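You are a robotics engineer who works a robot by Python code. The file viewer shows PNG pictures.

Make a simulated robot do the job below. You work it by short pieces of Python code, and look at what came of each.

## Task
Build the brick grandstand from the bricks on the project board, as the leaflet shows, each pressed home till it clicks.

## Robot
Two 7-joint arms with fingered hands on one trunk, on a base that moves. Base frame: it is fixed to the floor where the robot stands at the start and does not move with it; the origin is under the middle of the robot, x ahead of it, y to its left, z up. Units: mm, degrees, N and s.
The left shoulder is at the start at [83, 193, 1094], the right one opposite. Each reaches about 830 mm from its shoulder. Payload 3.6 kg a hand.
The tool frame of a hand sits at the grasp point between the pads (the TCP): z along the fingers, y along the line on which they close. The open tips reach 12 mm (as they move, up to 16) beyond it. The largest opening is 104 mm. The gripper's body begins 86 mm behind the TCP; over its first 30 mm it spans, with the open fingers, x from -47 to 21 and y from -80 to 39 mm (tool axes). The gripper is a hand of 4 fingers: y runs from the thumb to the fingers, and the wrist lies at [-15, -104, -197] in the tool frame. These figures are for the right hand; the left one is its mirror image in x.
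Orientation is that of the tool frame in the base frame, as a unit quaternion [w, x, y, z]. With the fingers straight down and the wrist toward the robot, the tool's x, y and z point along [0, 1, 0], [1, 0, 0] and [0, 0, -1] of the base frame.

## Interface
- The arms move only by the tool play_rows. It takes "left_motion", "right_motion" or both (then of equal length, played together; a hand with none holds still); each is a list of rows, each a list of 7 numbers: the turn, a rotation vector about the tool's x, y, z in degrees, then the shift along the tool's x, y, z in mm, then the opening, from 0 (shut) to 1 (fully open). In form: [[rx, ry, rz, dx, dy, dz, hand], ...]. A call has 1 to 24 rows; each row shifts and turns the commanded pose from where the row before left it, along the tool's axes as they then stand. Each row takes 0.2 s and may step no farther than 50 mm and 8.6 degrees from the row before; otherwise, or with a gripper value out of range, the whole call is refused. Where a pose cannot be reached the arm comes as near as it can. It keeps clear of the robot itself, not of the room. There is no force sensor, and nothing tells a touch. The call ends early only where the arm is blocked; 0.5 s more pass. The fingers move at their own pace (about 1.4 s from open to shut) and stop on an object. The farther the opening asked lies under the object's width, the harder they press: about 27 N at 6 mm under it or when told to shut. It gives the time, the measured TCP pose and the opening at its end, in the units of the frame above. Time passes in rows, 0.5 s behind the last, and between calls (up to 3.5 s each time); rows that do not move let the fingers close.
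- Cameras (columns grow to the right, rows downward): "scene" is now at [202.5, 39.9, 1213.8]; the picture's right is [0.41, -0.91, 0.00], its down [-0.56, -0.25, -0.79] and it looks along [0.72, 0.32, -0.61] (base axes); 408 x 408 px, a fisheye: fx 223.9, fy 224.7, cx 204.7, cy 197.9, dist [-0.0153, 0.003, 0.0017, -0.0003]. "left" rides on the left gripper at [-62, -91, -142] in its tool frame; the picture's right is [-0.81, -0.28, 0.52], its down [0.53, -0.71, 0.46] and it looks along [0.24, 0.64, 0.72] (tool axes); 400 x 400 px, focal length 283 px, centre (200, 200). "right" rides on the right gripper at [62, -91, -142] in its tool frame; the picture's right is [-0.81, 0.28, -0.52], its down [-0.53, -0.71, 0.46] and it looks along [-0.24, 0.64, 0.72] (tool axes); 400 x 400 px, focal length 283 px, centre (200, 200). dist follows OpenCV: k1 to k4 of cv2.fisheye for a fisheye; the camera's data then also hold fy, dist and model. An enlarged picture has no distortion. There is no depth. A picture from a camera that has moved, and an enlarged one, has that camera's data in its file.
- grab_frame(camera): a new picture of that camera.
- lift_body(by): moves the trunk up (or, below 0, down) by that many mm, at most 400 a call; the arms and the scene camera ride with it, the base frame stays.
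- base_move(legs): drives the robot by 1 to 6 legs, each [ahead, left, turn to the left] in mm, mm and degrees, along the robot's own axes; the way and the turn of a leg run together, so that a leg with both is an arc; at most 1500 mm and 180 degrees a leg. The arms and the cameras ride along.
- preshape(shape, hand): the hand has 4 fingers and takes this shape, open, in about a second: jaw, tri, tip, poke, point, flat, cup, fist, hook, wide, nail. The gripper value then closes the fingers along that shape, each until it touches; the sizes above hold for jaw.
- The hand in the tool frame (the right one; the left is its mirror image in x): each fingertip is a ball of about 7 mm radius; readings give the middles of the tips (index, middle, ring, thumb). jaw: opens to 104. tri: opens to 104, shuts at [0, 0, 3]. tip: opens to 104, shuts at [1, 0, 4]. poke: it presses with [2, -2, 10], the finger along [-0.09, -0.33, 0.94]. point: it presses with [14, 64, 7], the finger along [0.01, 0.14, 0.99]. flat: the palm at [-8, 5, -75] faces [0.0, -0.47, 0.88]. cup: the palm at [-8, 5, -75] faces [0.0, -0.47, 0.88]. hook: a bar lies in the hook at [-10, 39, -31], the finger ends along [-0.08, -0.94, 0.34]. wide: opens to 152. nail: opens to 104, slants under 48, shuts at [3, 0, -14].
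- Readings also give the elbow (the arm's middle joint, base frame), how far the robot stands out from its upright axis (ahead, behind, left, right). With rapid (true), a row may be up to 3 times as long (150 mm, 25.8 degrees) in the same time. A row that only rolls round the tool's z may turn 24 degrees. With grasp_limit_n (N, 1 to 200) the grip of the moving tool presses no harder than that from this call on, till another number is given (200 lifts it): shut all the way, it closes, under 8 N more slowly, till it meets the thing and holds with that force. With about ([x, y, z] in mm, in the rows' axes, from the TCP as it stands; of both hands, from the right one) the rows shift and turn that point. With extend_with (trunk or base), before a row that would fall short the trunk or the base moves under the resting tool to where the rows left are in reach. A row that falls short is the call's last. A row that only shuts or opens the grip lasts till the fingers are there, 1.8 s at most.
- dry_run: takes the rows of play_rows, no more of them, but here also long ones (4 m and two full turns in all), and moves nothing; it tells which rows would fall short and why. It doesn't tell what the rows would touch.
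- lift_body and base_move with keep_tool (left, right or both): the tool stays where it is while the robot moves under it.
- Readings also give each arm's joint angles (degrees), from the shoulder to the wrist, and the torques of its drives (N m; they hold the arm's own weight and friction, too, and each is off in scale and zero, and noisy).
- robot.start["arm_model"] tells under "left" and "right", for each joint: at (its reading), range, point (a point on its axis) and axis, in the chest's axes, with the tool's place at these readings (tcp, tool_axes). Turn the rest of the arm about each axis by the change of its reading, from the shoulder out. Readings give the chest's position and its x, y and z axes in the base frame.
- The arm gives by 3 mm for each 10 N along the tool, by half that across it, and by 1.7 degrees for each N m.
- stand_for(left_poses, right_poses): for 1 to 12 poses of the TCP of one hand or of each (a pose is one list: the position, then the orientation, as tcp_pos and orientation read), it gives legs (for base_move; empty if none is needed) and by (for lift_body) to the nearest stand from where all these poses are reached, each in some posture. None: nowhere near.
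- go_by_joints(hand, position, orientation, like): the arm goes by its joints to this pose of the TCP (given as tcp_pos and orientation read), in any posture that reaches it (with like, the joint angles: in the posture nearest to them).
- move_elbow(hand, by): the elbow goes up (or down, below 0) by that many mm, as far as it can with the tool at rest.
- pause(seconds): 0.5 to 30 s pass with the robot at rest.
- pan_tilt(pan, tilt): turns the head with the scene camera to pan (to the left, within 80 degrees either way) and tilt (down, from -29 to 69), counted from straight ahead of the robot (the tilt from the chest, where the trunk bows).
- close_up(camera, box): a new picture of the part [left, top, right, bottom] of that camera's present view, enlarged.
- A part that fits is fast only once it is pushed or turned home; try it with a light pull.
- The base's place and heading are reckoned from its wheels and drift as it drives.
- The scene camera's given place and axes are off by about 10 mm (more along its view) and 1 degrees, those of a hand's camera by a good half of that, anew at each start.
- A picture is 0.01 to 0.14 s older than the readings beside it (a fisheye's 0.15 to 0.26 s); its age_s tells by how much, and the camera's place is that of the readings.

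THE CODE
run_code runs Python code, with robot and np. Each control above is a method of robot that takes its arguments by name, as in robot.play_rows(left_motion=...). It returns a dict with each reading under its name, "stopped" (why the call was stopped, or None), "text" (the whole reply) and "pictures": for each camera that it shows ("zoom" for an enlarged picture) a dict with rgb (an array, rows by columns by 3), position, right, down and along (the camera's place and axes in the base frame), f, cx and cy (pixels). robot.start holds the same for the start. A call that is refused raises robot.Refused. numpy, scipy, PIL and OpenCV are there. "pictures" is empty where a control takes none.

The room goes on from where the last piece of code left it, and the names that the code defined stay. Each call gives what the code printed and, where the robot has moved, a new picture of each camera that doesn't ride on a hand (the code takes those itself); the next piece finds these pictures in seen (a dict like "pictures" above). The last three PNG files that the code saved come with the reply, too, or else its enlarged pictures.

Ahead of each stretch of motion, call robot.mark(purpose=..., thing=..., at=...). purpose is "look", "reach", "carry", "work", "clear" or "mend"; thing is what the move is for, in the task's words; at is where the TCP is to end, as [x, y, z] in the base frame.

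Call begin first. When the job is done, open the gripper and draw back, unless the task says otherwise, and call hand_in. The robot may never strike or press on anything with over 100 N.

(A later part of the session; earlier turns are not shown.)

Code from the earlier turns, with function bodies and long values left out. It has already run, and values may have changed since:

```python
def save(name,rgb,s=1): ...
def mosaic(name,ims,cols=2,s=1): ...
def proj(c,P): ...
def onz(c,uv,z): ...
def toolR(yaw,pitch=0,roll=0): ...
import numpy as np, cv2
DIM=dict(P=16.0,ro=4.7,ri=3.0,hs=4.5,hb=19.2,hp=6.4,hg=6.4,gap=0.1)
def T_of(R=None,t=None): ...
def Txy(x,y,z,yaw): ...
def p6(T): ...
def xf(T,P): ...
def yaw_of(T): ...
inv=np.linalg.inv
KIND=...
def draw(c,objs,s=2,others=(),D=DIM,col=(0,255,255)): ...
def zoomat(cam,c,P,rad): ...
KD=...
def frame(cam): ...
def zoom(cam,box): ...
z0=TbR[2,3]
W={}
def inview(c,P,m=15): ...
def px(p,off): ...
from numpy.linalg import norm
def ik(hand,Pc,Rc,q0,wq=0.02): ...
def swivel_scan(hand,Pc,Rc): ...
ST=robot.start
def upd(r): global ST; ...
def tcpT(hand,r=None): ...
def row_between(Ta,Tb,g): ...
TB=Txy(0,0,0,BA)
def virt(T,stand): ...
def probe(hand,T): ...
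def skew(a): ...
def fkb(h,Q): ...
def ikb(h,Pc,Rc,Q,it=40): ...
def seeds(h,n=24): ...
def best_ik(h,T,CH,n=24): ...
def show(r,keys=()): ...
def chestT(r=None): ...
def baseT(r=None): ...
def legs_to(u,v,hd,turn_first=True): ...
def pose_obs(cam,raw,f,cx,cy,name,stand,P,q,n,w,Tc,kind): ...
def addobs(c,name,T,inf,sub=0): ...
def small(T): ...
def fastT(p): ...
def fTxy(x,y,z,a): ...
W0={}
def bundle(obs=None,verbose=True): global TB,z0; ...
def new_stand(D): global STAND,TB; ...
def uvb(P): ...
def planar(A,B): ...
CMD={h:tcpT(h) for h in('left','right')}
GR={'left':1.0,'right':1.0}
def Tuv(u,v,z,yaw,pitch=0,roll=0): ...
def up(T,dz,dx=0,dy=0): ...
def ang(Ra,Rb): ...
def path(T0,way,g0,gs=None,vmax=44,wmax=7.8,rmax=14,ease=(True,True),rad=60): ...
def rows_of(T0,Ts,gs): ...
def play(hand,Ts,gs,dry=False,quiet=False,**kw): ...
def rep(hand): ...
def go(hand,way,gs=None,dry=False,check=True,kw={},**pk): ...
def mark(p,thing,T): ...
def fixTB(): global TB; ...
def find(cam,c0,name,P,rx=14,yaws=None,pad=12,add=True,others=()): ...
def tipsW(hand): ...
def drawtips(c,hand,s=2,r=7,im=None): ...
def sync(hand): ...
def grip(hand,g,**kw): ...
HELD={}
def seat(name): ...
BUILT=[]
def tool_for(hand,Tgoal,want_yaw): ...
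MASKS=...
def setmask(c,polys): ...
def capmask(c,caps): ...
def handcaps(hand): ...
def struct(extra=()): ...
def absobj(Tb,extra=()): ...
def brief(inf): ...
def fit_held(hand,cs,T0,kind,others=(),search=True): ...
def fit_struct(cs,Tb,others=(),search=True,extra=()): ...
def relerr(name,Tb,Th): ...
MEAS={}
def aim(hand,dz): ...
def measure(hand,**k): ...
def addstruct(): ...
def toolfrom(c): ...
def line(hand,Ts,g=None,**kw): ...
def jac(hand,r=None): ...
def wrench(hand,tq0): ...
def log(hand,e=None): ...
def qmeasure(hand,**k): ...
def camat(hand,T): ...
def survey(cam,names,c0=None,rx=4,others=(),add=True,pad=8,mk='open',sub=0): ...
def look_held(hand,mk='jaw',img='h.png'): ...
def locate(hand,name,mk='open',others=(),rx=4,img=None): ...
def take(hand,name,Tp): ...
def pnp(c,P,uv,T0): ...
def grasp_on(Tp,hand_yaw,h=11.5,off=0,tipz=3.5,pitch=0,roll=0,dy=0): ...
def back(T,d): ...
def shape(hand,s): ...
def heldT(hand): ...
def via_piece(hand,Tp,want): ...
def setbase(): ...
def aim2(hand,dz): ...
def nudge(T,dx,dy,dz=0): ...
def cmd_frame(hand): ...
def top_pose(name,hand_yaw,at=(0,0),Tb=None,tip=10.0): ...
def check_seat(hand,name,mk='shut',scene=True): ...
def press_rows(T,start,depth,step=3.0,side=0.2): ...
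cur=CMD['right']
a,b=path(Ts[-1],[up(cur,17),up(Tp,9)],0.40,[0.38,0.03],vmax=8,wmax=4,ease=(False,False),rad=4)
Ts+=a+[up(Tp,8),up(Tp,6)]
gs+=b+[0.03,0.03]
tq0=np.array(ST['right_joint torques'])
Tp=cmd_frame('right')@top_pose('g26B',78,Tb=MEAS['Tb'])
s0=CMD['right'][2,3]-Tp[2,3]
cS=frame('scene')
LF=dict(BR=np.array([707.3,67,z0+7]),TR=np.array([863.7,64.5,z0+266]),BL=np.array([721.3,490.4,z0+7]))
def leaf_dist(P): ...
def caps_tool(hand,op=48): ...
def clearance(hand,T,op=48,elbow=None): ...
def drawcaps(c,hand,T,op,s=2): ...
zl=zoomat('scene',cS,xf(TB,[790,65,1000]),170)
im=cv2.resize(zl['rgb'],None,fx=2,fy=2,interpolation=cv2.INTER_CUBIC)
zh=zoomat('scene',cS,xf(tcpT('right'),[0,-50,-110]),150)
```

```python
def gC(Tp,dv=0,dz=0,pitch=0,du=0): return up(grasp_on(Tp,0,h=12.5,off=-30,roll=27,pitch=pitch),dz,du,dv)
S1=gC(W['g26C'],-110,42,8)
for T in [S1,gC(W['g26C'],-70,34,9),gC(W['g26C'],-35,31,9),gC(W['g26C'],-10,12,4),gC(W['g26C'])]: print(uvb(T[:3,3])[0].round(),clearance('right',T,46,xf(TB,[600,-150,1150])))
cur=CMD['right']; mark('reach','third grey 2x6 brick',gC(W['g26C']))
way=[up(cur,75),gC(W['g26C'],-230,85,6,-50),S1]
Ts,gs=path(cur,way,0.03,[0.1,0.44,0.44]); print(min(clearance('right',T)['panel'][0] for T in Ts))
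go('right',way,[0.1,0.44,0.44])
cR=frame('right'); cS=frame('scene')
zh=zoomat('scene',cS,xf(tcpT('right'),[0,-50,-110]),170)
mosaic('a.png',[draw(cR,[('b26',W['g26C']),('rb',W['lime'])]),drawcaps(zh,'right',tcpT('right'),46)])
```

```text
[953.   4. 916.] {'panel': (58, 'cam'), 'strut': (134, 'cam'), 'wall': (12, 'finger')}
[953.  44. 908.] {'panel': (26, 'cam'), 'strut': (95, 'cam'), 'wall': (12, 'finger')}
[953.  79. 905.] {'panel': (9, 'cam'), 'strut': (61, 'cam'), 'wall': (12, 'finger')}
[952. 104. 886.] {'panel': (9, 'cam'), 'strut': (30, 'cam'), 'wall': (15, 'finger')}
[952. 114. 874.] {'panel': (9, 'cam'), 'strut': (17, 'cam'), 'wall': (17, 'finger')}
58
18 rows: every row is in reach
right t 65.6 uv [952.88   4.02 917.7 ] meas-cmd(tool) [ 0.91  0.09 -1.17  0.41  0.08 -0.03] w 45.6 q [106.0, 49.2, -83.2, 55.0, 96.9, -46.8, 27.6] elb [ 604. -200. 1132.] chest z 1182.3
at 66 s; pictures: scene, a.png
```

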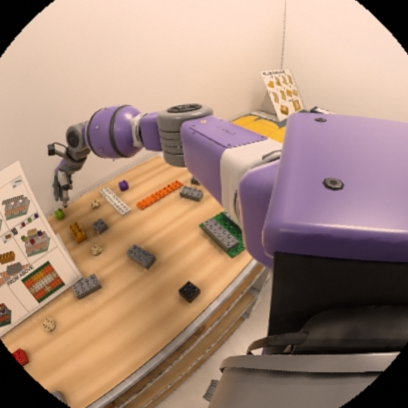

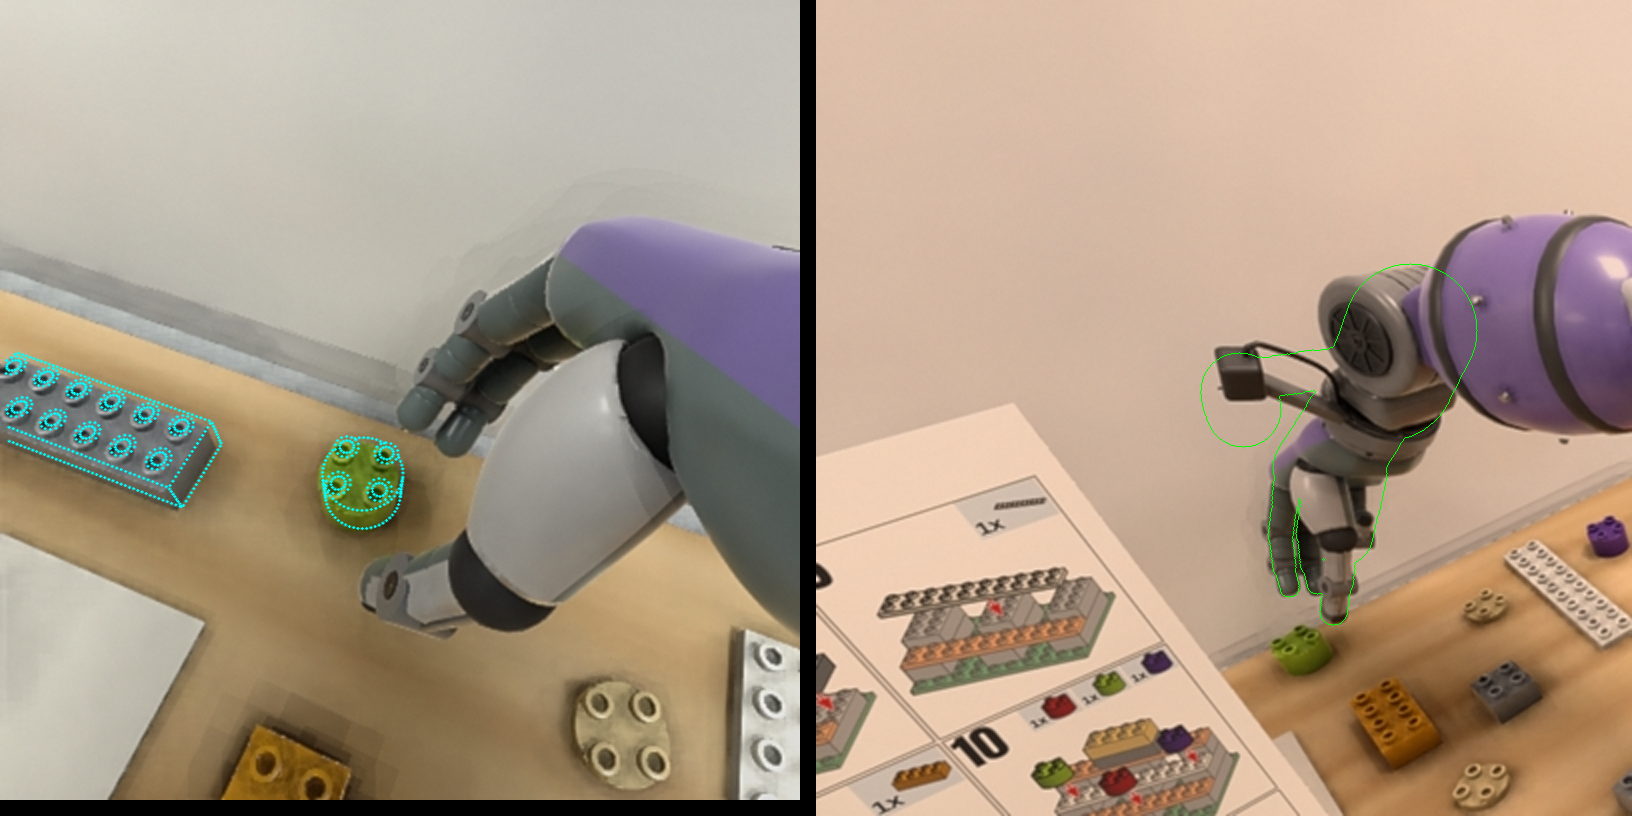

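```python
W['g26C']=locate('right','g26C',rx=8,img='a.png'); Tp=W['g26C']; W0['g26C']=Txy(Tp[0,3],Tp[1,3],z0,yaw_of(Tp))
out,ims=survey('right',['g26C','lime','tanC','yellow'],cR)
print(uvb(Tp[:3,3]),'wall line',uvb(onz(cR,[(10,142),(190,205)],z0-6)).round(), uvb(onz(cR,[(10,125),(190,185)],z0-6)).round())
way=[gC(Tp,-62,34,11),gC(Tp,-30,31,11),gC(Tp,-6,9,4),gC(Tp,0,0,1)]
Ts,gs=path(CMD['right'],way,0.44,[0.44]*4,vmax=18,wmax=3,rad=15)
for T in Ts: print(uvb(T[:3,3])[0].round(),clearance('right',T,46,np.array(ST['right_elbow'])), 'low tip',uvb(xf(T,[-9,30,4]))[0].round())
```

```text
g26C vs map [ 0.72  2.55 -0.07  0.    0.    0.04] score 0.51 n 461/475 rms 0.51 sd [0.3  0.15 0.41 0.12]
right g26C [ 0.01 -0.03  0.01] score 0.62 rms 0.52 0.52 dz 0.02
right lime [-2.7   0.04 -0.03] score 0.54 rms 0.91 0.98 dz -0.99
right tanC [-2.3   0.64  0.  ] score 0.55 rms 0.93 0.88 dz -0.9
[[949.75 146.03 858.61]] wall line [[1018.  247.  853.]
 [1014.   40.  853.]] [[1039.  265.  853.]
 [1036.   48.  853.]]
[952.   9. 916.] {'panel': (53, 'cam'), 'strut': (129, 'cam'), 'wall': (13, 'finger')} low tip [981.   5. 904.]
[952.  21. 914.] {'panel': (43, 'cam'), 'strut': (118, 'cam'), 'wall': (13, 'finger')} low tip [981.  17. 902.]
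[951.  38. 911.] {'panel': (31, 'cam'), 'strut': (102, 'thumb'), 'wall': (13, 'finger')} low tip [980.  34. 898.]
[950.  54. 908.] {'panel': (20, 'cam'), 'strut': (86, 'thumb'), 'wall': (13, 'finger')} low tip [979.  51. 896.]
[950.  71. 906.] {'panel': (12, 'cam'), 'strut': (70, 'thumb'), 'wall': (13, 'finger')} low tip [979.  68. 894.]
[950.  86. 902.] {'panel': (11, 'cam'), 'strut': (55, 'cam'), 'wall': (14, 'finger')} low tip [979.  82. 889.]
[950.  97. 894.] {'panel': (10, 'cam'), 'strut': (41, 'cam'), 'wall': (15, 'finger')} low tip [979.  92. 883.]
[950. 105. 886.] {'panel': (8, 'cam'), 'strut': (29, 'cam'), 'wall': (17, 'finger')} low tip [979. 100. 876.]
[950. 111. 879.] {'panel': (8, 'cam'), 'strut': (22, 'cam'), 'wall': (18, 'finger')} low tip [980. 105. 870.]
[950. 113. 876.] {'panel': (8, 'cam'), 'strut': (18, 'cam'), 'wall': (18, 'finger')} low tip [980. 107. 867.]
[950. 114. 874.] {'panel': (8, 'cam'), 'strut': (17, 'cam'), 'wall': (19, 'finger')} low tip [980. 108. 866.]
at 66 s; pictures: a.png
```

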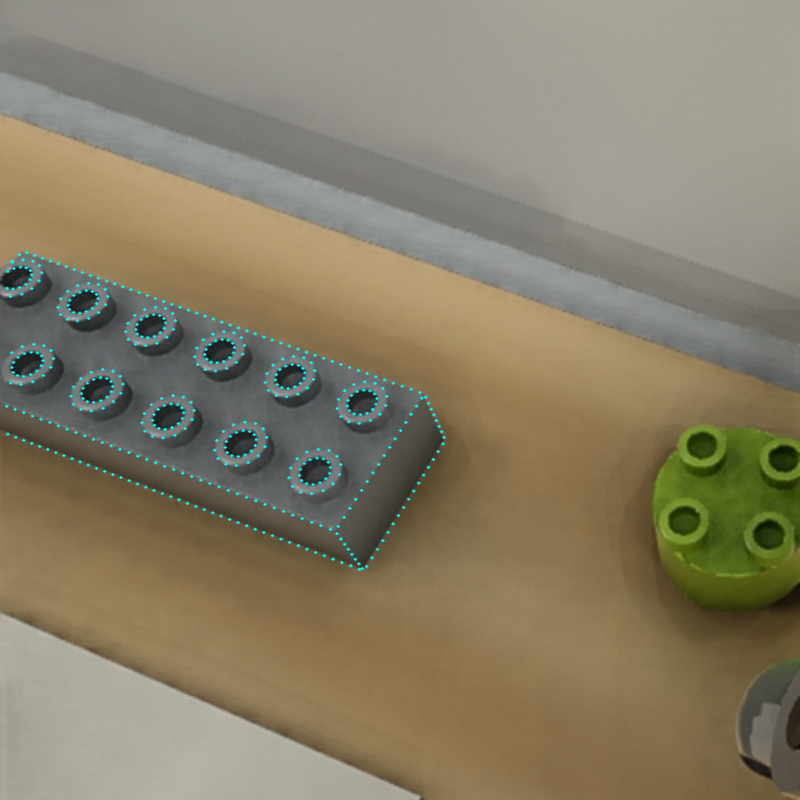

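```python
def gC(Tp,dv=0,dz=0,pitch=0,du=0): return up(grasp_on(Tp,0,h=13,off=-30,roll=26,pitch=pitch),dz,du,dv)
way=[gC(Tp,-62,34,11),gC(Tp,-30,31,11),gC(Tp,-6,9,4),gC(Tp,0,0,0.5)]
go('right',way,[0.44]*4,vmax=18,wmax=3,rad=15)
grip('right',0.25,grasp_limit_n=4); rep('right'); take('right','g26C',Tp)
look_held('right')
cS=frame('scene'); zl=zoomat('scene',cS,xf(TB,[800,65,1020]),150); im=cv2.resize(zl['rgb'],None,fx=2,fy=2,interpolation=cv2.INTER_CUBIC)
for P in xf(TB,np.array([LF['BR']+(LF['TR']-LF['BR'])*t for t in np.linspace(0,1,12)])): cv2.circle(im,tuple(int(x) for x in proj(zl,P)[0]*2),3,(255,0,0),-1)
save('a.png',im)
```

```text
11 rows: every row is in reach
right t 68.1 uv [948.55 116.13 875.7 ] meas-cmd(tool) [ 1.88 -1.11 -0.12 -0.2   0.14  0.18] w 45.6 q [108.0, 39.8, -97.3, 62.7, 72.5, -32.5, 63.2] elb [ 624. -151. 1126.] chest z 1181.4
grip 30.5 [[7.7, 19.7, 2.8], [-8.2, 20.4, 4.0], [-25.0, -6.8, -58.8], [0.1, -21.7, 1.9]] None
right t 69.6 uv [949.21 114.64 878.5 ] meas-cmd(tool) [ 1.77 -0.47 -3.3  -0.35  0.11  0.14] w 30.5 q [108.1, 40.0, -97.2, 62.8, 72.7, -32.6, 63.0] elb [ 623. -156. 1126.] chest z 1181.5
held n 430/441 rms 0.61 sd [0.22 0.31 0.4  0.38 0.38 0.24] moved [ 1.18  2.12 -2.7  -0.04 -0.12 -0.79]
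tips in piece frame [[-24.1, -22.2, 19.6], [-37.9, -23.1, 11.6], [-80.9, 3.0, 61.0], [-32.1, 19.1, 17.4]]
at 70 s; pictures: scene, h.png, a.png
```

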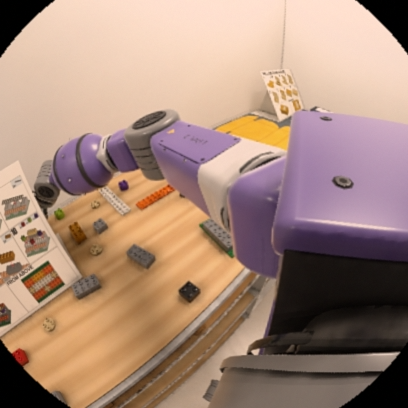

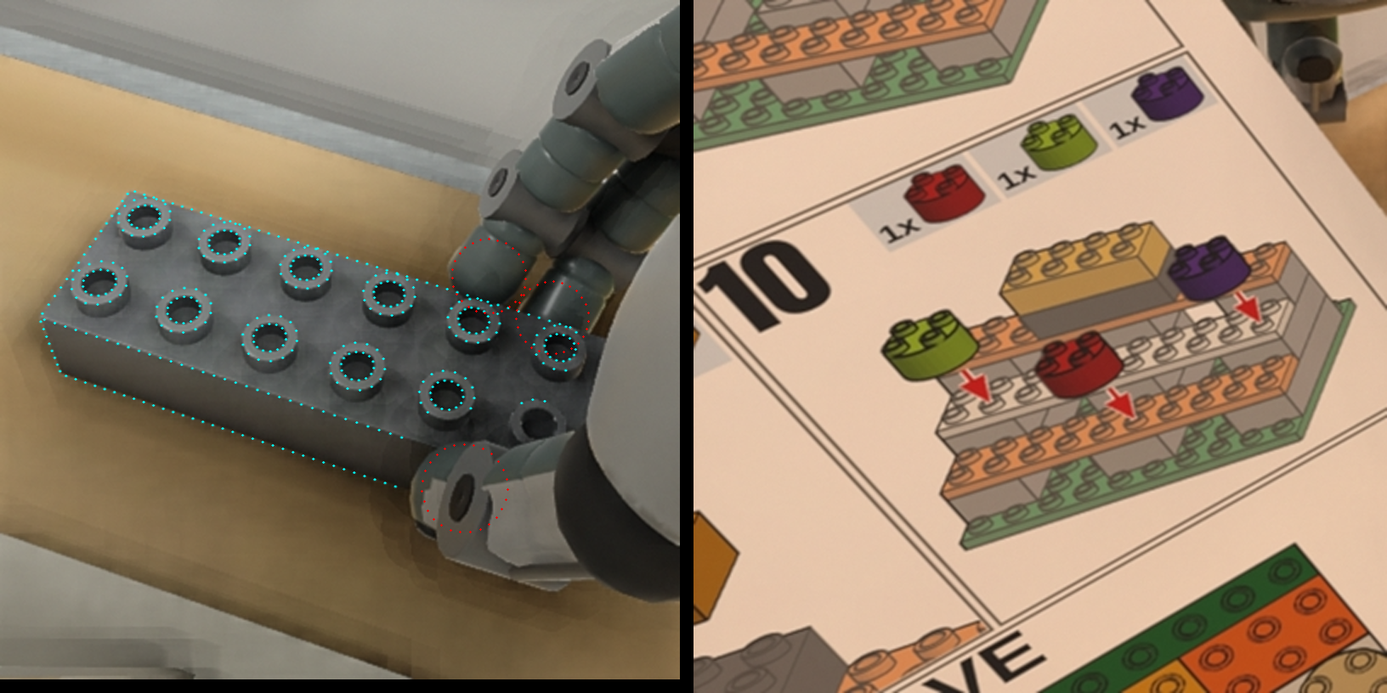

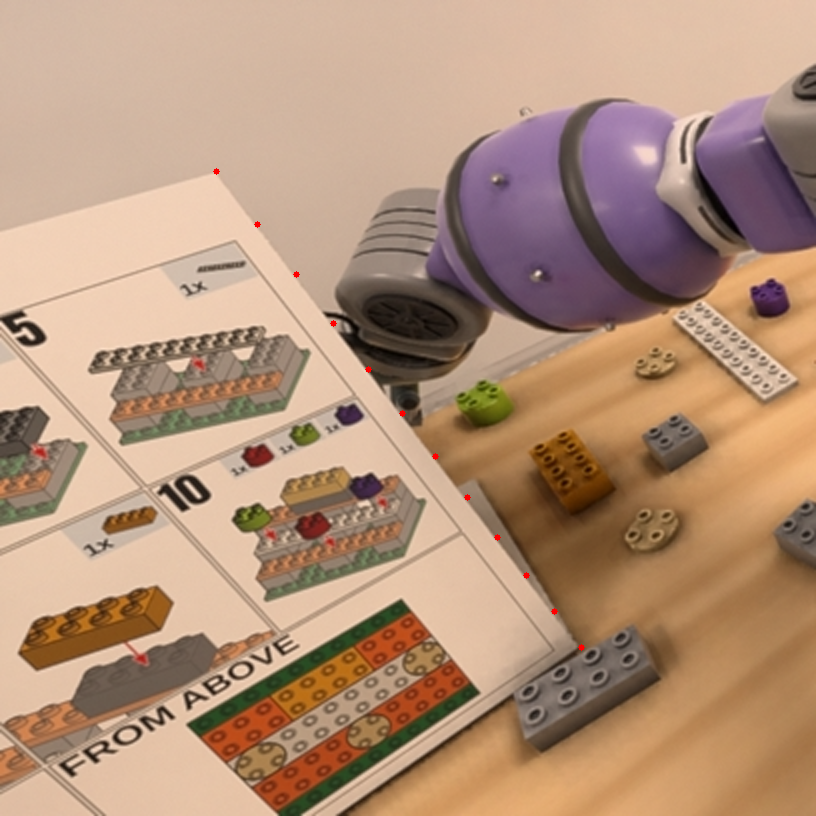

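```python
HIST=[]
def upd(r):
    global ST
    ST=r; HIST.append({k:v for k,v in r.items() if k not in('pictures','text')}); return r
tq0=np.array(ST['right_joint torques']); G=CMD['right']
line('right',[up(G,-1.5),up(G,-3)]); print('dF',wrench('right',tq0),ST['right_fingertips'])
look_held('right')
```

```text
right t 70.3 uv [949.3  113.98 874.7 ] meas-cmd(tool) [ 0.82 -0.37 -2.87 -0.35  0.11  0.14] w 30.4 q [107.8, 39.9, -97.1, 62.5, 72.6, -32.3, 62.9] elb [ 625. -155. 1123.] chest z 1181.4
dF (array([ 0.34,  1.32, -0.22]), array([-0.43, -0.25, -0.57,  0.3 ,  0.09, -0.2 , -0.02])) [[8.9, 20.4, 2.4], [-8.1, 20.4, 3.2], [-24.8, -6.6, -62.1], [0.1, -21.7, 1.9]]
held n 451/458 rms 0.63 sd [0.2  0.29 0.37 0.37 0.36 0.24] moved [2.1  0.04 1.75 0.13 0.09 0.46]
tips in piece frame [[-25.5, -22.7, 18.7], [-40.5, -22.8, 10.6], [-84.3, 3.5, 62.1], [-34.1, 19.4, 15.6]]
at 70 s; pictures: scene, h.png
```

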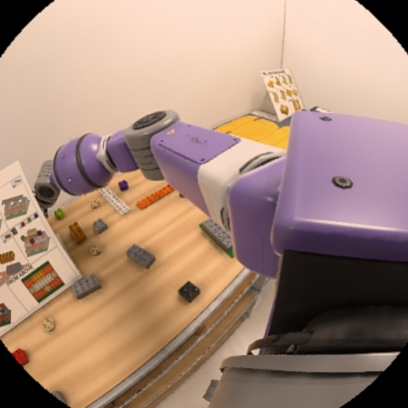

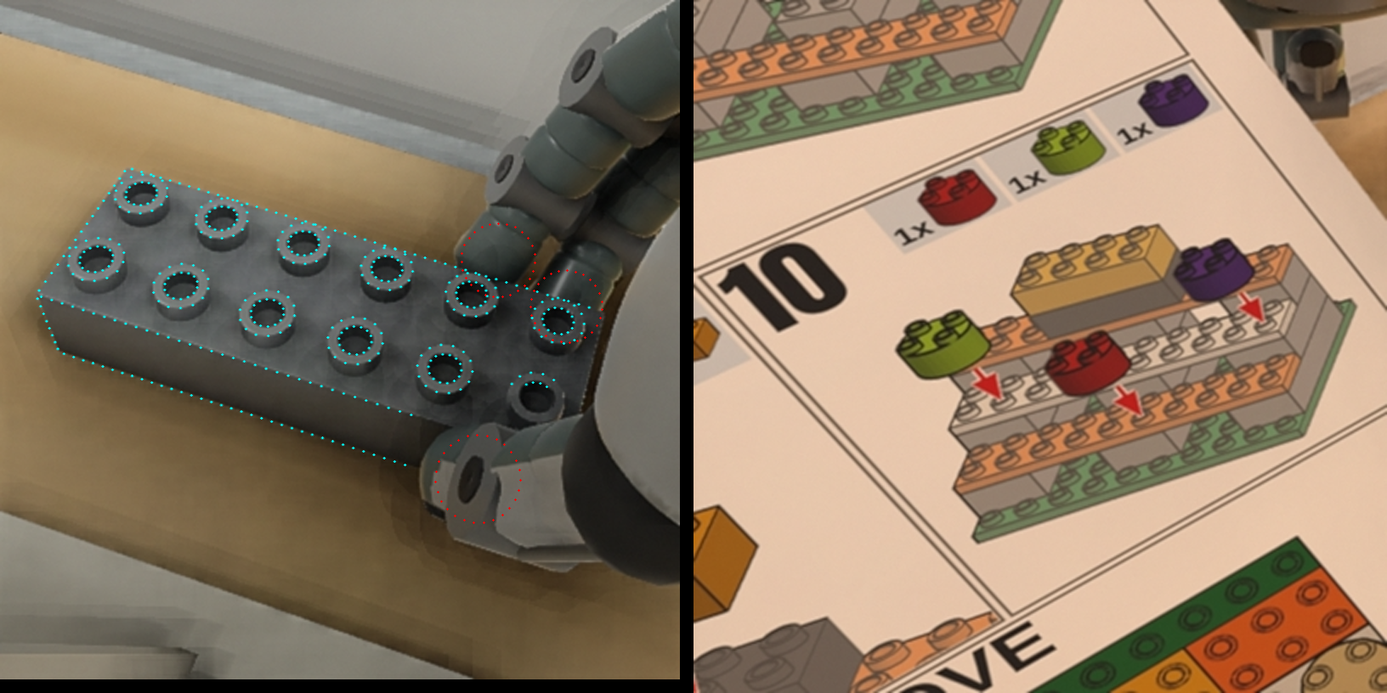

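```python
G=CMD['right']; mark('carry','third grey 2x6 brick',tool_for('right',W['base']@seat('g26C'),78))
line('right',[up(G,3),up(G,7)]); print('dF',wrench('right',tq0),ST['right_fingertips'])
look_held('right'); Th=toolfrom(frame('right'))@HELD['right'][1]; print(xf(Th,[[-48,16,0],[-48,-16,0],[48,16,0],[48,-16,0]])[:,2]-z0)
```

```text
right t 71.1 uv [948.67 112.72 884.9 ] meas-cmd(tool) [ 1.09 -1.03 -6.3  -0.2   0.14  0.18] w 29.8 q [108.4, 40.3, -96.8, 63.1, 73.0, -33.2, 62.6] elb [ 621. -154. 1124.] chest z 1181.7
dF (array([ 0.15, -0.22, -2.3 ]), array([-1.07, -0.76, -0.75,  0.24,  0.02, -0.18, -0.03])) [[8.0, 19.6, 4.2], [-7.9, 20.3, 3.5], [-24.8, -6.6, -62.1], [-0.1, -19.9, 2.2]]
held n 457/468 rms 0.70 sd [0.2  0.29 0.37 0.38 0.36 0.23] moved [ 3.79  0.18 -5.68 -0.07  0.01  0.1 ]
tips in piece frame [[-29.4, -22.0, 22.4], [-44.0, -22.8, 16.0], [-88.1, 3.4, 67.8], [-37.9, 17.4, 20.9]]
[2.01 2.1  2.04 2.13]
at 71 s; pictures: scene, h.png
```

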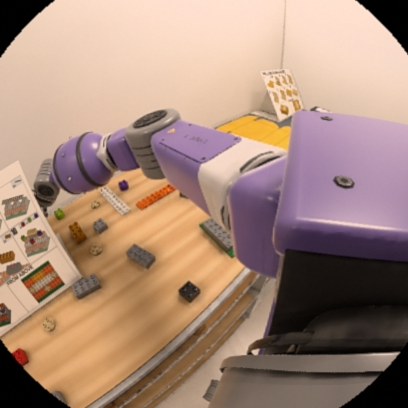

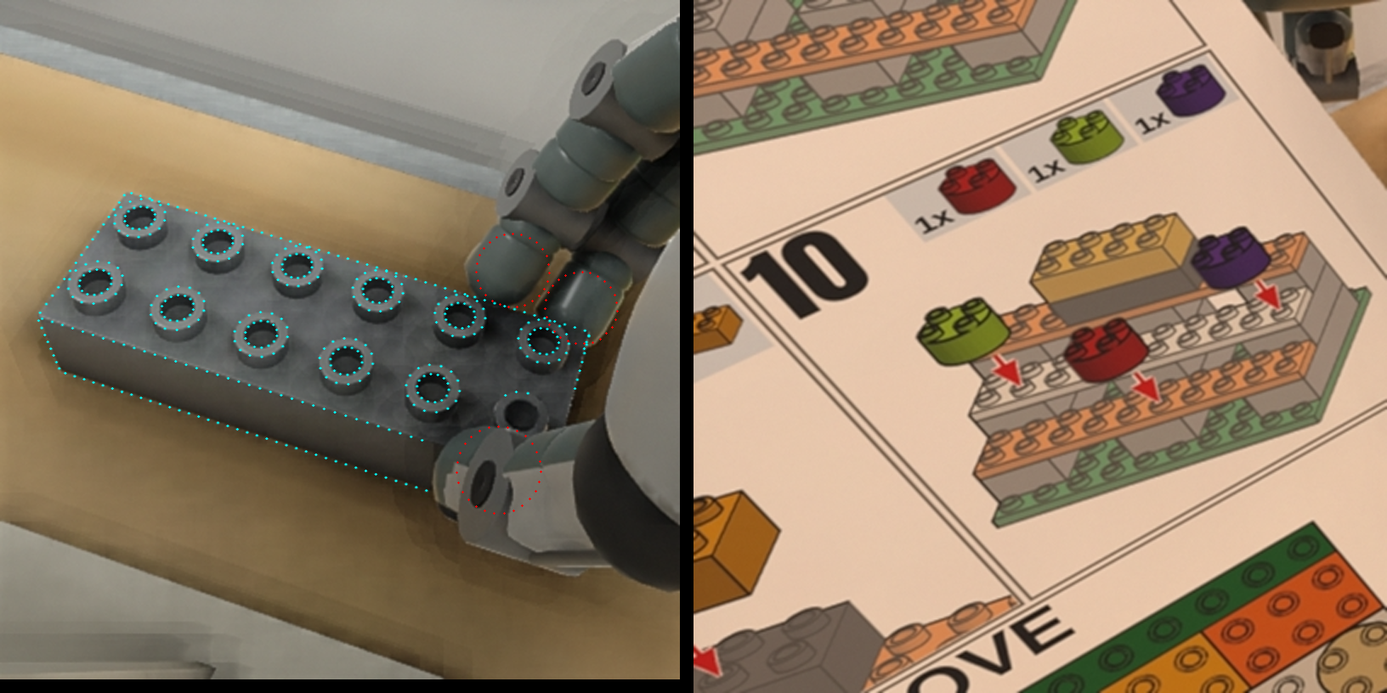

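```python
mark('mend','third grey 2x6 brick',G)
r=upd(robot.play_rows(right_motion=[[0,0,0,0,0,0,0.41]],grasp_limit_n=200)); GR['right']=0.41; rep('right'); print(wrench('right',tq0)[0],ST['right_fingertips'])
c0=frame('right'); Tt=toolfrom(c0); Th=Tt@HELD['right'][1]
z1=setmask(zoomat('right',c0,Th[:3,3]+[0,0,10],62),MASKS['open'])
T,inf=fit_held('right',[z1],Tt@inv(MEAS['Tt'])@MEAS['Tt']@HELD['right'][1],'b26')
Wg=W['g26C']; W['g26C']=Wg@Txy(0,2,0,-0.5); Tp=locate('right','g26C',img='a.png'); print(p6(inv(CMD['right'])@gC(Tp)))
```

```text
right t 72.1 uv [948.67 115.88 879.6 ] meas-cmd(tool) [ 1.61 -0.99 -0.15 -0.22 -0.13  0.1 ] w 42.3 q [108.2, 40.0, -96.9, 63.0, 72.6, -33.0, 63.0] elb [ 622. -154. 1125.] chest z 1182.2
[ 0.08 -0.72  4.46] [[8.6, 28.3, 3.8], [-8.6, 28.2, 4.2], [-25.0, -7.0, -55.7], [-0.7, -28.4, 1.8]]
g26C vs map [ 0.11  0.27  0.43  0.    0.   -0.05] score 0.14 n 219/475 rms 0.77 sd [0.17 0.28 0.47 0.17]
Traceback (most recent call last):
  File "code63", line 7, in <module>
    Wg=W['g26C']; W['g26C']=Wg@Txy(0,2,0,-0.5); Tp=locate('right','g26C',img='a.png'); print(p6(inv(CMD['right'])@gC(Tp)))
                                                   ~~~~~~^^^^^^^^^^^^^^^^^^^^^^^^^^^^
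  File "code44", line 9, in locate
    assert s_>0.3
           ^^^^^^
AssertionError
at 72 s; pictures: scene, a.png
```

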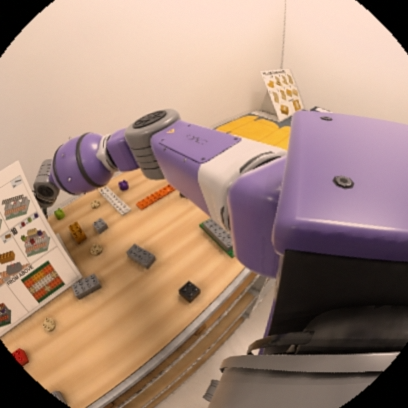

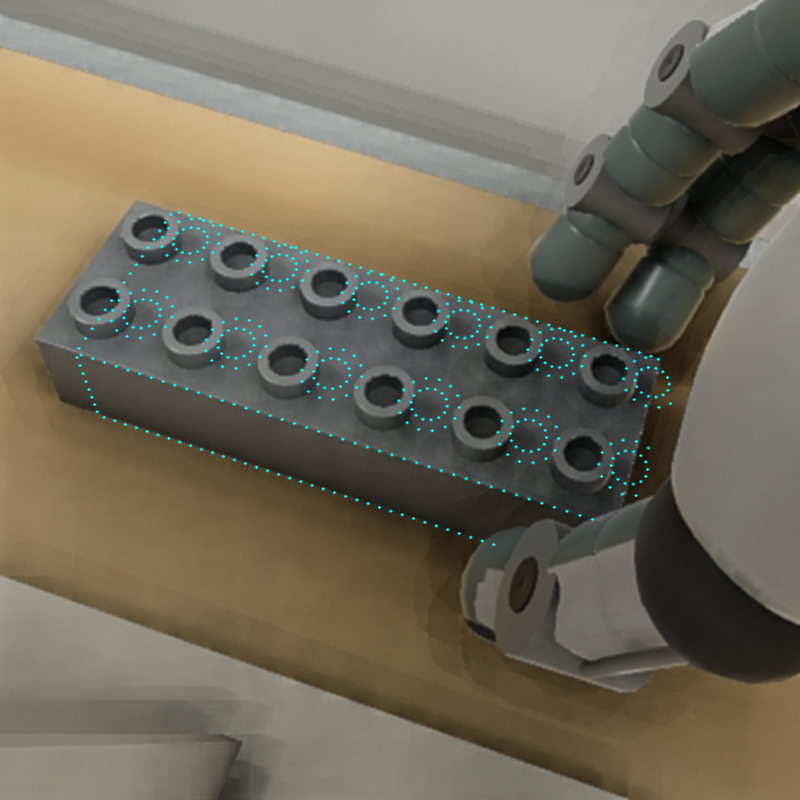

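```python
W['g26C']=W['g26C']@Txy(7,0,0,0); Tp=locate('right','g26C',img='a.png'); print(uvb(Tp[:3,3]))
def gC(Tp,dv=0,dz=0,pitch=0,du=0): return up(grasp_on(Tp,0,h=12.6,off=-32,roll=27,pitch=pitch),dz,du,dv)
G=gC(Tp); print(p6(inv(CMD['right'])@G),clearance('right',G,40,np.array(ST['right_elbow'])))
go('right',[G],check=False); tq0=np.array(ST['right_joint torques'])
grip('right',0.25); rep('right'); print(wrench('right',tq0)[0]); take('right','g26C',Tp)
look_held('right')
```

```text
g26C vs map [ 0.33  0.41  0.47  0.    0.   -0.14] score 0.58 n 498/510 rms 0.65 sd [0.08 0.16 0.25 0.1 ]
[[947.44 153.37 859.08]]
[ 2.28 -2.    6.03 -0.54  1.19  0.4 ] {'panel': (4, 'cam'), 'strut': (10, 'cam'), 'wall': (25, 'finger')}
right t 72.8 uv [947.64 118.76 874.2 ] meas-cmd(tool) [-1.18  0.73  0.07  0.1   0.24 -0.47] w 42.2 q [107.3, 40.2, -96.7, 63.7, 70.7, -31.6, 65.4] elb [ 621. -155. 1123.] chest z 1182.2
grip 22.5 [[8.0, 15.2, 2.9], [-8.9, 20.9, 3.8], [-24.9, -7.8, -61.8], [-0.5, -15.9, 1.6]] None
right t 74.3 uv [948.45 116.48 881.8 ] meas-cmd(tool) [ 0.25  1.58 -7.73 -0.45  0.48 -0.44] w 22.5 q [107.6, 40.6, -96.6, 64.2, 70.2, -31.6, 65.9] elb [ 622. -158. 1123.] chest z 1180.2
[-0.6   3.05 -5.76]
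held n 338/477 rms 1.01 sd [0.4  0.62 0.83 0.44 0.47 0.34] moved [ 4.53  4.09 -2.58  7.2   1.06  3.2 ]
tips in piece frame [[-31.0, -15.1, 20.9], [-45.8, -21.0, 12.9], [-88.9, 16.3, 59.2], [-37.3, 15.9, 14.2]]
at 74 s; pictures: scene, a.png, h.png
```

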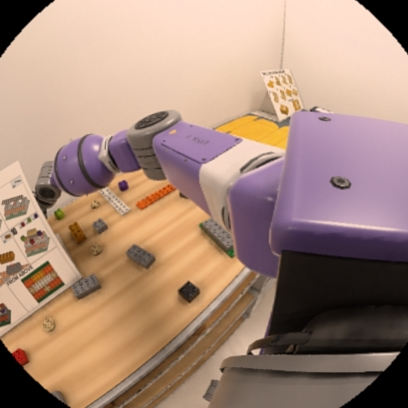

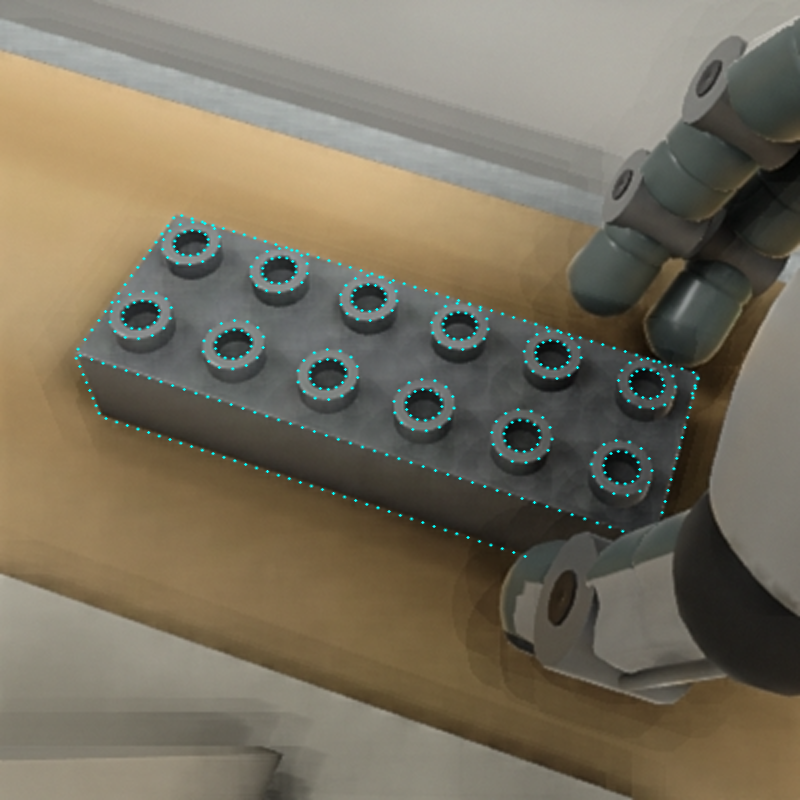

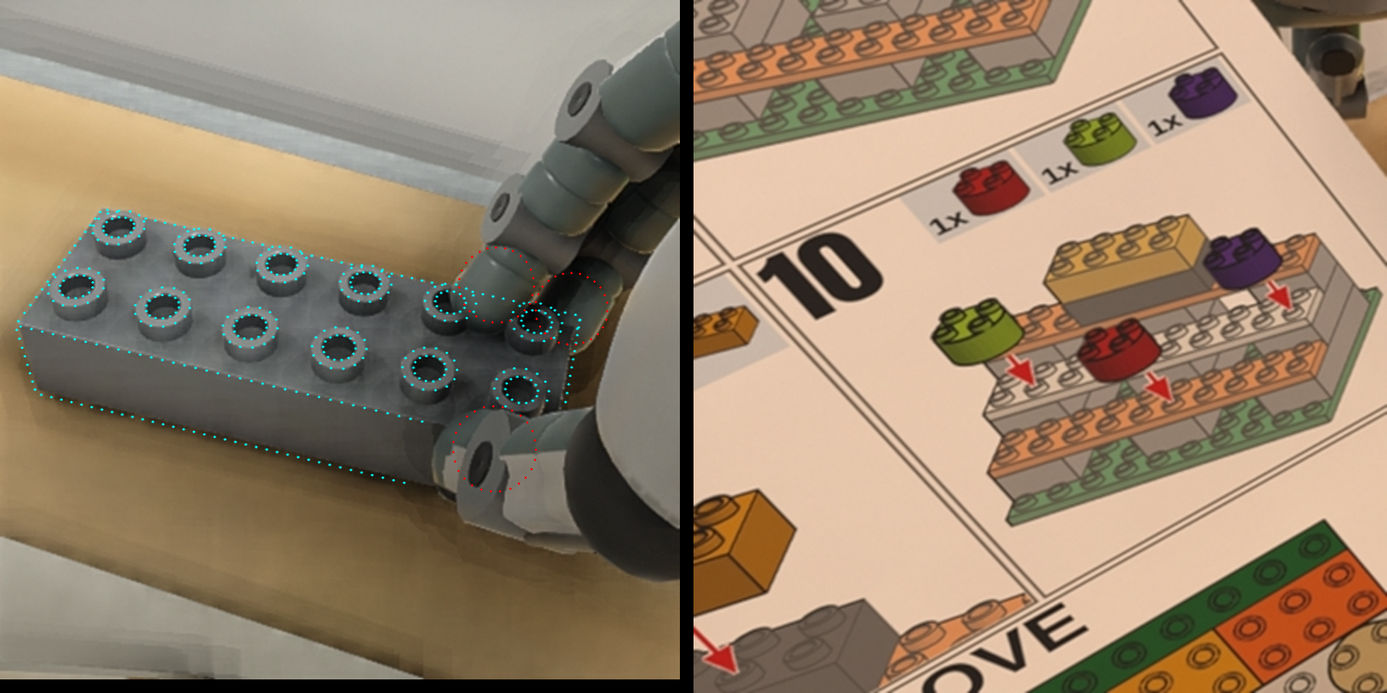

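```python
del HELD['right']; Tp=W['g26C']
mark('mend','third grey 2x6 brick',gC(Tp,-105,44,8,-14))
grip('right',0.43)
way=[gC(Tp,-8,12,5),gC(Tp,-32,33,11),gC(Tp,-70,38,11,-2),gC(Tp,-105,46,8,-16)]
Ts,gs=path(CMD['right'],way,0.43,[0.43,0.43,0.5,0.7],vmax=20,wmax=3.5,rad=15)
print([ (clearance('right',T,46)['panel'][0],clearance('right',T,g*104)['wall'][0]) for T,g in zip(Ts,gs)], clearance('right',Ts[-1],104))
play('right',Ts,gs)
shape('right','tip')
cR=frame('right'); cS=frame('scene'); zh=zoomat('scene',cS,xf(tcpT('right'),[0,-10,-40]),100)
mosaic('a.png',[draw(cR,[('b26',W['g26C']),('rb',W['lime'])]),drawtips(zh,'right')])
```

```text
grip 44.0 [[8.3, 28.2, 3.6], [-7.4, 28.6, 3.4], [-24.6, -7.7, -56.0], [-0.4, -30.0, 3.2]] None
[(4, 22), (5, 20), (7, 18), (8, 17), (8, 16), (15, 16), (25, 17), (34, 18), (40, 19), (43, 20)] {'panel': (43, 'cam'), 'strut': (120, 'thumb'), 'wall': (4, 'finger')}
right t 77.8 uv [932.22  14.75 919.7 ] meas-cmd(tool) [-0.01  0.41  0.62 -0.02  0.16 -0.34] w 72.4 q [109.1, 53.3, -89.6, 65.5, 94.3, -43.2, 36.7] elb [ 596. -222. 1140.] chest z 1181.5
tip 92.3 [[0.6, 57.5, 1.9], [-8.9, -4.6, -43.2], [-24.6, -7.7, -56.0], [-0.7, -60.8, 1.3]] None
at 80 s; pictures: scene, a.png
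```

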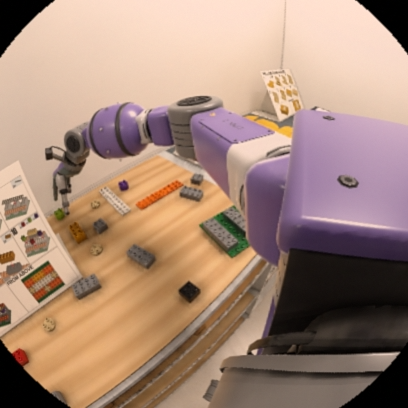

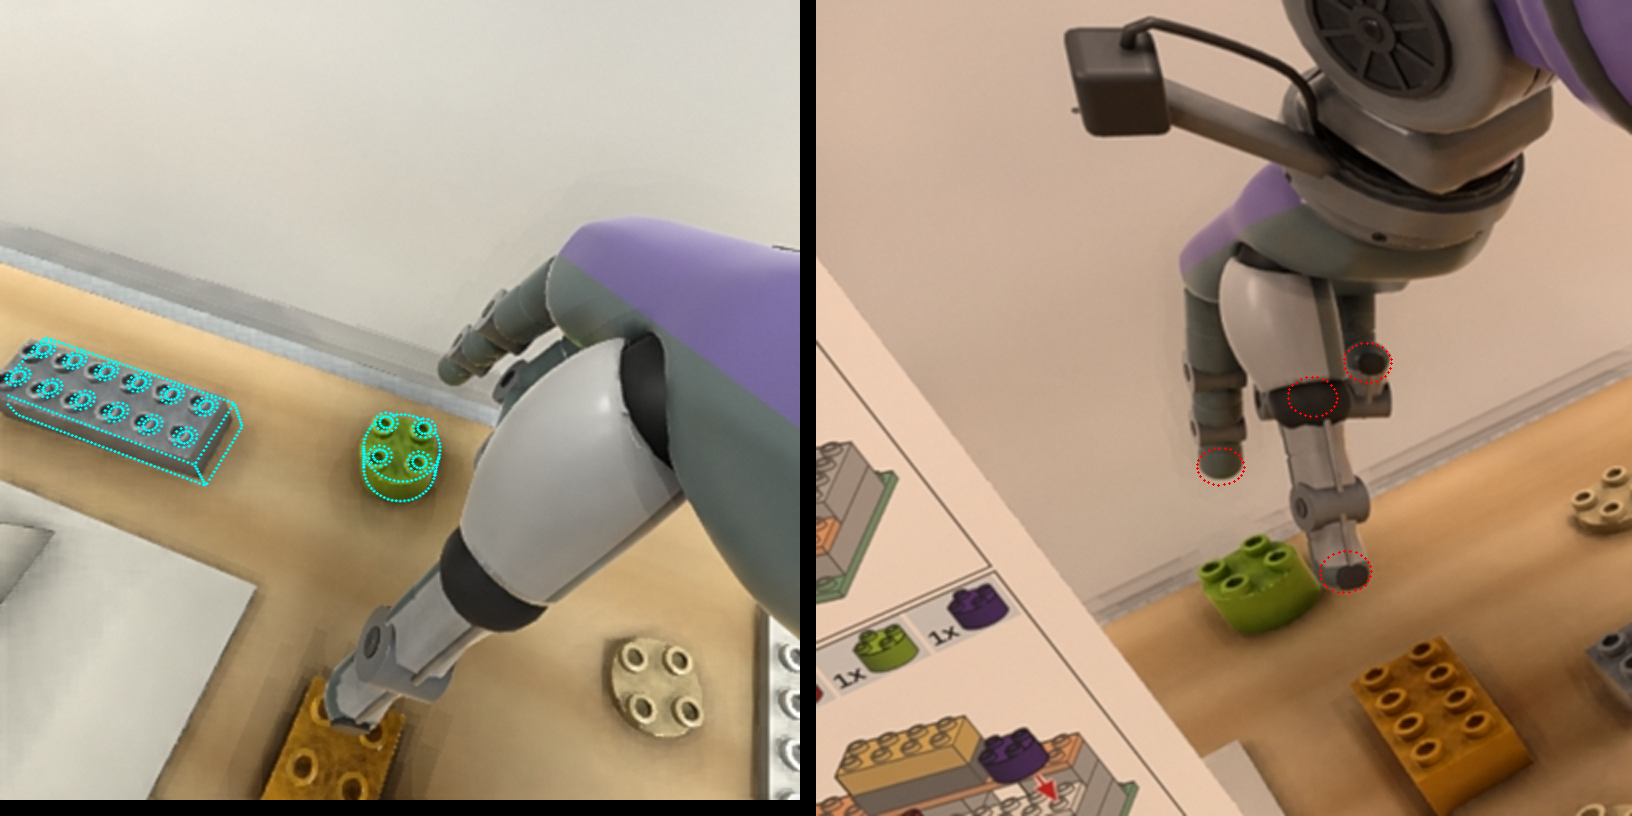

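```python
W['g26C']=W['g26C']@Txy(4,0,0,0); Tp=locate('right','g26C',rx=6,img='a.png'); W['g26C']=Tp; print(uvb(Tp[:3,3]),yaw_of(inv(TB)@Tp))
for roll in(32,38,44):
    for off in(-32,-24,-16):
        for pit in (0,3):
            G=grasp_on(Tp,0,h=13,off=off,roll=roll,pitch=pit); print(roll,off,pit,clearance('right',G,44,xf(TB,[620,-160,1120])))
```

```text
g26C vs map [0.   1.15 0.61 0.   0.   2.63] score 0.52 n 506/519 rms 0.54 sd [0.27 0.17 0.36 0.11]
[[946.75 157.06 859.22]] 91.88323013957591
32 -32 0 {'panel': (6, 'cam'), 'strut': (23, 'thumb'), 'wall': (21, 'finger')}
32 -32 3 {'panel': (11, 'cam'), 'strut': (24, 'thumb'), 'wall': (20, 'finger')}
32 -24 0 {'panel': (6, 'cam'), 'strut': (16, 'cam'), 'wall': (22, 'finger')}
32 -24 3 {'panel': (11, 'cam'), 'strut': (19, 'cam'), 'wall': (20, 'finger')}
32 -16 0 {'panel': (5, 'cam'), 'strut': (8, 'cam'), 'wall': (22, 'finger')}
32 -16 3 {'panel': (11, 'cam'), 'strut': (11, 'cam'), 'wall': (20, 'finger')}
38 -32 0 {'panel': (9, 'cam'), 'strut': (23, 'thumb'), 'wall': (21, 'finger')}
38 -32 3 {'panel': (14, 'cam'), 'strut': (24, 'thumb'), 'wall': (20, 'finger')}
38 -24 0 {'panel': (9, 'cam'), 'strut': (19, 'thumb'), 'wall': (22, 'finger')}
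38 -24 3 {'panel': (14, 'cam'), 'strut': (19, 'thumb'), 'wall': (20, 'finger')}
38 -16 0 {'panel': (8, 'cam'), 'strut': (16, 'thumb'), 'wall': (22, 'finger')}
38 -16 3 {'panel': (14, 'cam'), 'strut': (16, 'thumb'), 'wall': (20, 'finger')}
44 -32 0 {'panel': (13, 'cam'), 'strut': (23, 'thumb'), 'wall': (21, 'finger')}
44 -32 3 {'panel': (19, 'cam'), 'strut': (24, 'thumb'), 'wall': (19, 'finger')}
44 -24 0 {'panel': (13, 'cam'), 'strut': (19, 'thumb'), 'wall': (21, 'finger')}
44 -24 3 {'panel': (18, 'cam'), 'strut': (19, 'thumb'), 'wall': (20, 'finger')}
44 -16 0 {'panel': (12, 'cam'), 'strut': (16, 'thumb'), 'wall': (22, 'finger')}
44 -16 3 {'panel': (18, 'cam'), 'strut': (16, 'thumb'), 'wall': (20, 'finger')}
at 82 s; pictures: a.png
```

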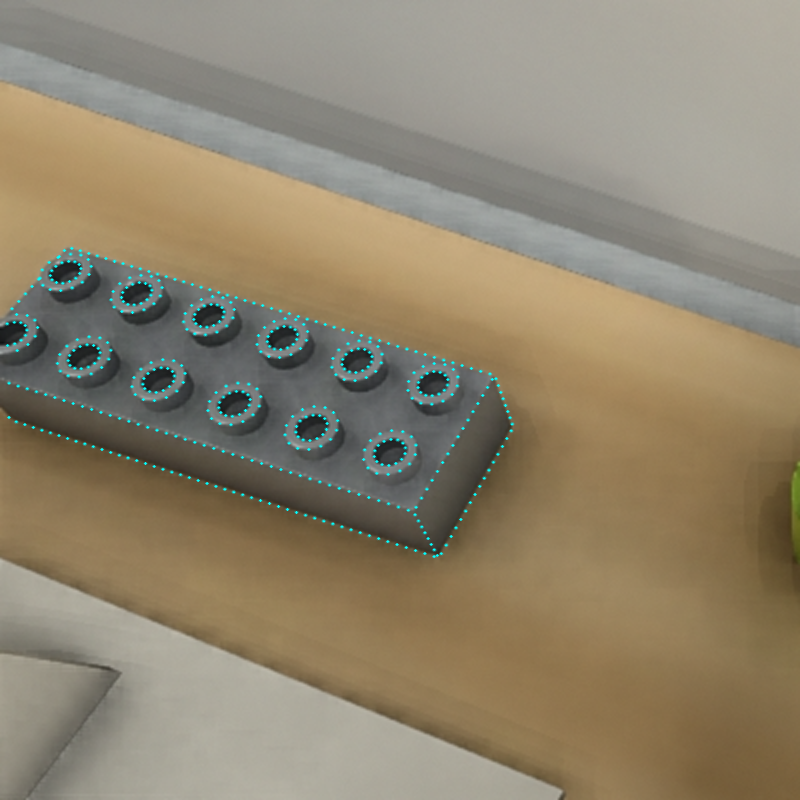

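```python
def gC(Tp,dv=0,dz=0,pitch=0,du=0): return up(grasp_on(Tp,0,h=13,off=-14,roll=38,pitch=pitch,tipz=3),dz,du,dv)
way=[gC(Tp,-85,38,10,-4),gC(Tp,-42,30,10),gC(Tp,-10,9,3),gC(Tp)]
Ts,gs=path(CMD['right'],way,0.44,[0.44]*4,vmax=18,wmax=3.5,rad=15); Ts=[up(CMD['right'],0,0,1)]+Ts; gs=[0.44]+gs
print([min(v[0] for v in clearance('right',T,46,xf(TB,[620,-160,1120])).values()) for T in Ts])
assert play('right',Ts,gs,dry=True)
play('right',Ts,gs); tq0=np.array(ST['right_joint torques']); print(ST['right_fingertips'])
grip('right',0.15,grasp_limit_n=5); rep('right'); take('right','g26C',Tp)
look_held('right')
```

```text
[32, 30, 28, 25, 22, 19, 17, 16, 11, 10, 9, 9, 8]
13 rows: every row is in reach
right t 87.4 uv [945.76 141.75 874.  ] meas-cmd(tool) [ 0.1  -1.5   0.82  0.12  0.18 -0.11] w 44.8 q [103.7, 39.6, -94.4, 59.9, 88.2, -22.1, 51.3] elb [ 618. -150. 1108.] chest z 1181.8
[[0.8, 28.2, 4.3], [-8.5, -3.3, -47.9], [-24.7, -6.7, -55.0], [0.9, -30.6, 3.6]]
grip 26.9 [[1.0, 18.7, 3.9], [-8.0, -3.5, -51.4], [-25.2, -7.4, -60.0], [0.5, -20.1, 2.0]] None
right t 88.5 uv [945.44 141.44 879.4 ] meas-cmd(tool) [ 3.19 -1.82 -3.62 -0.03  0.15 -0.17] w 26.9 q [103.9, 39.8, -94.3, 60.0, 88.3, -22.1, 51.2] elb [ 621. -154. 1108.] chest z 1181.8
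held n 315/340 rms 0.60 sd [0.35 0.48 0.61 0.46 0.58 0.39] moved [-2.48  2.88 -4.6  -0.09 -0.1   4.31]
tips in piece frame [[-11.7, -20.8, 17.5], [-51.0, 4.4, 55.6], [-69.5, 9.7, 51.9], [-10.4, 18.0, 18.7]]
at 89 s; pictures: scene, h.png
```

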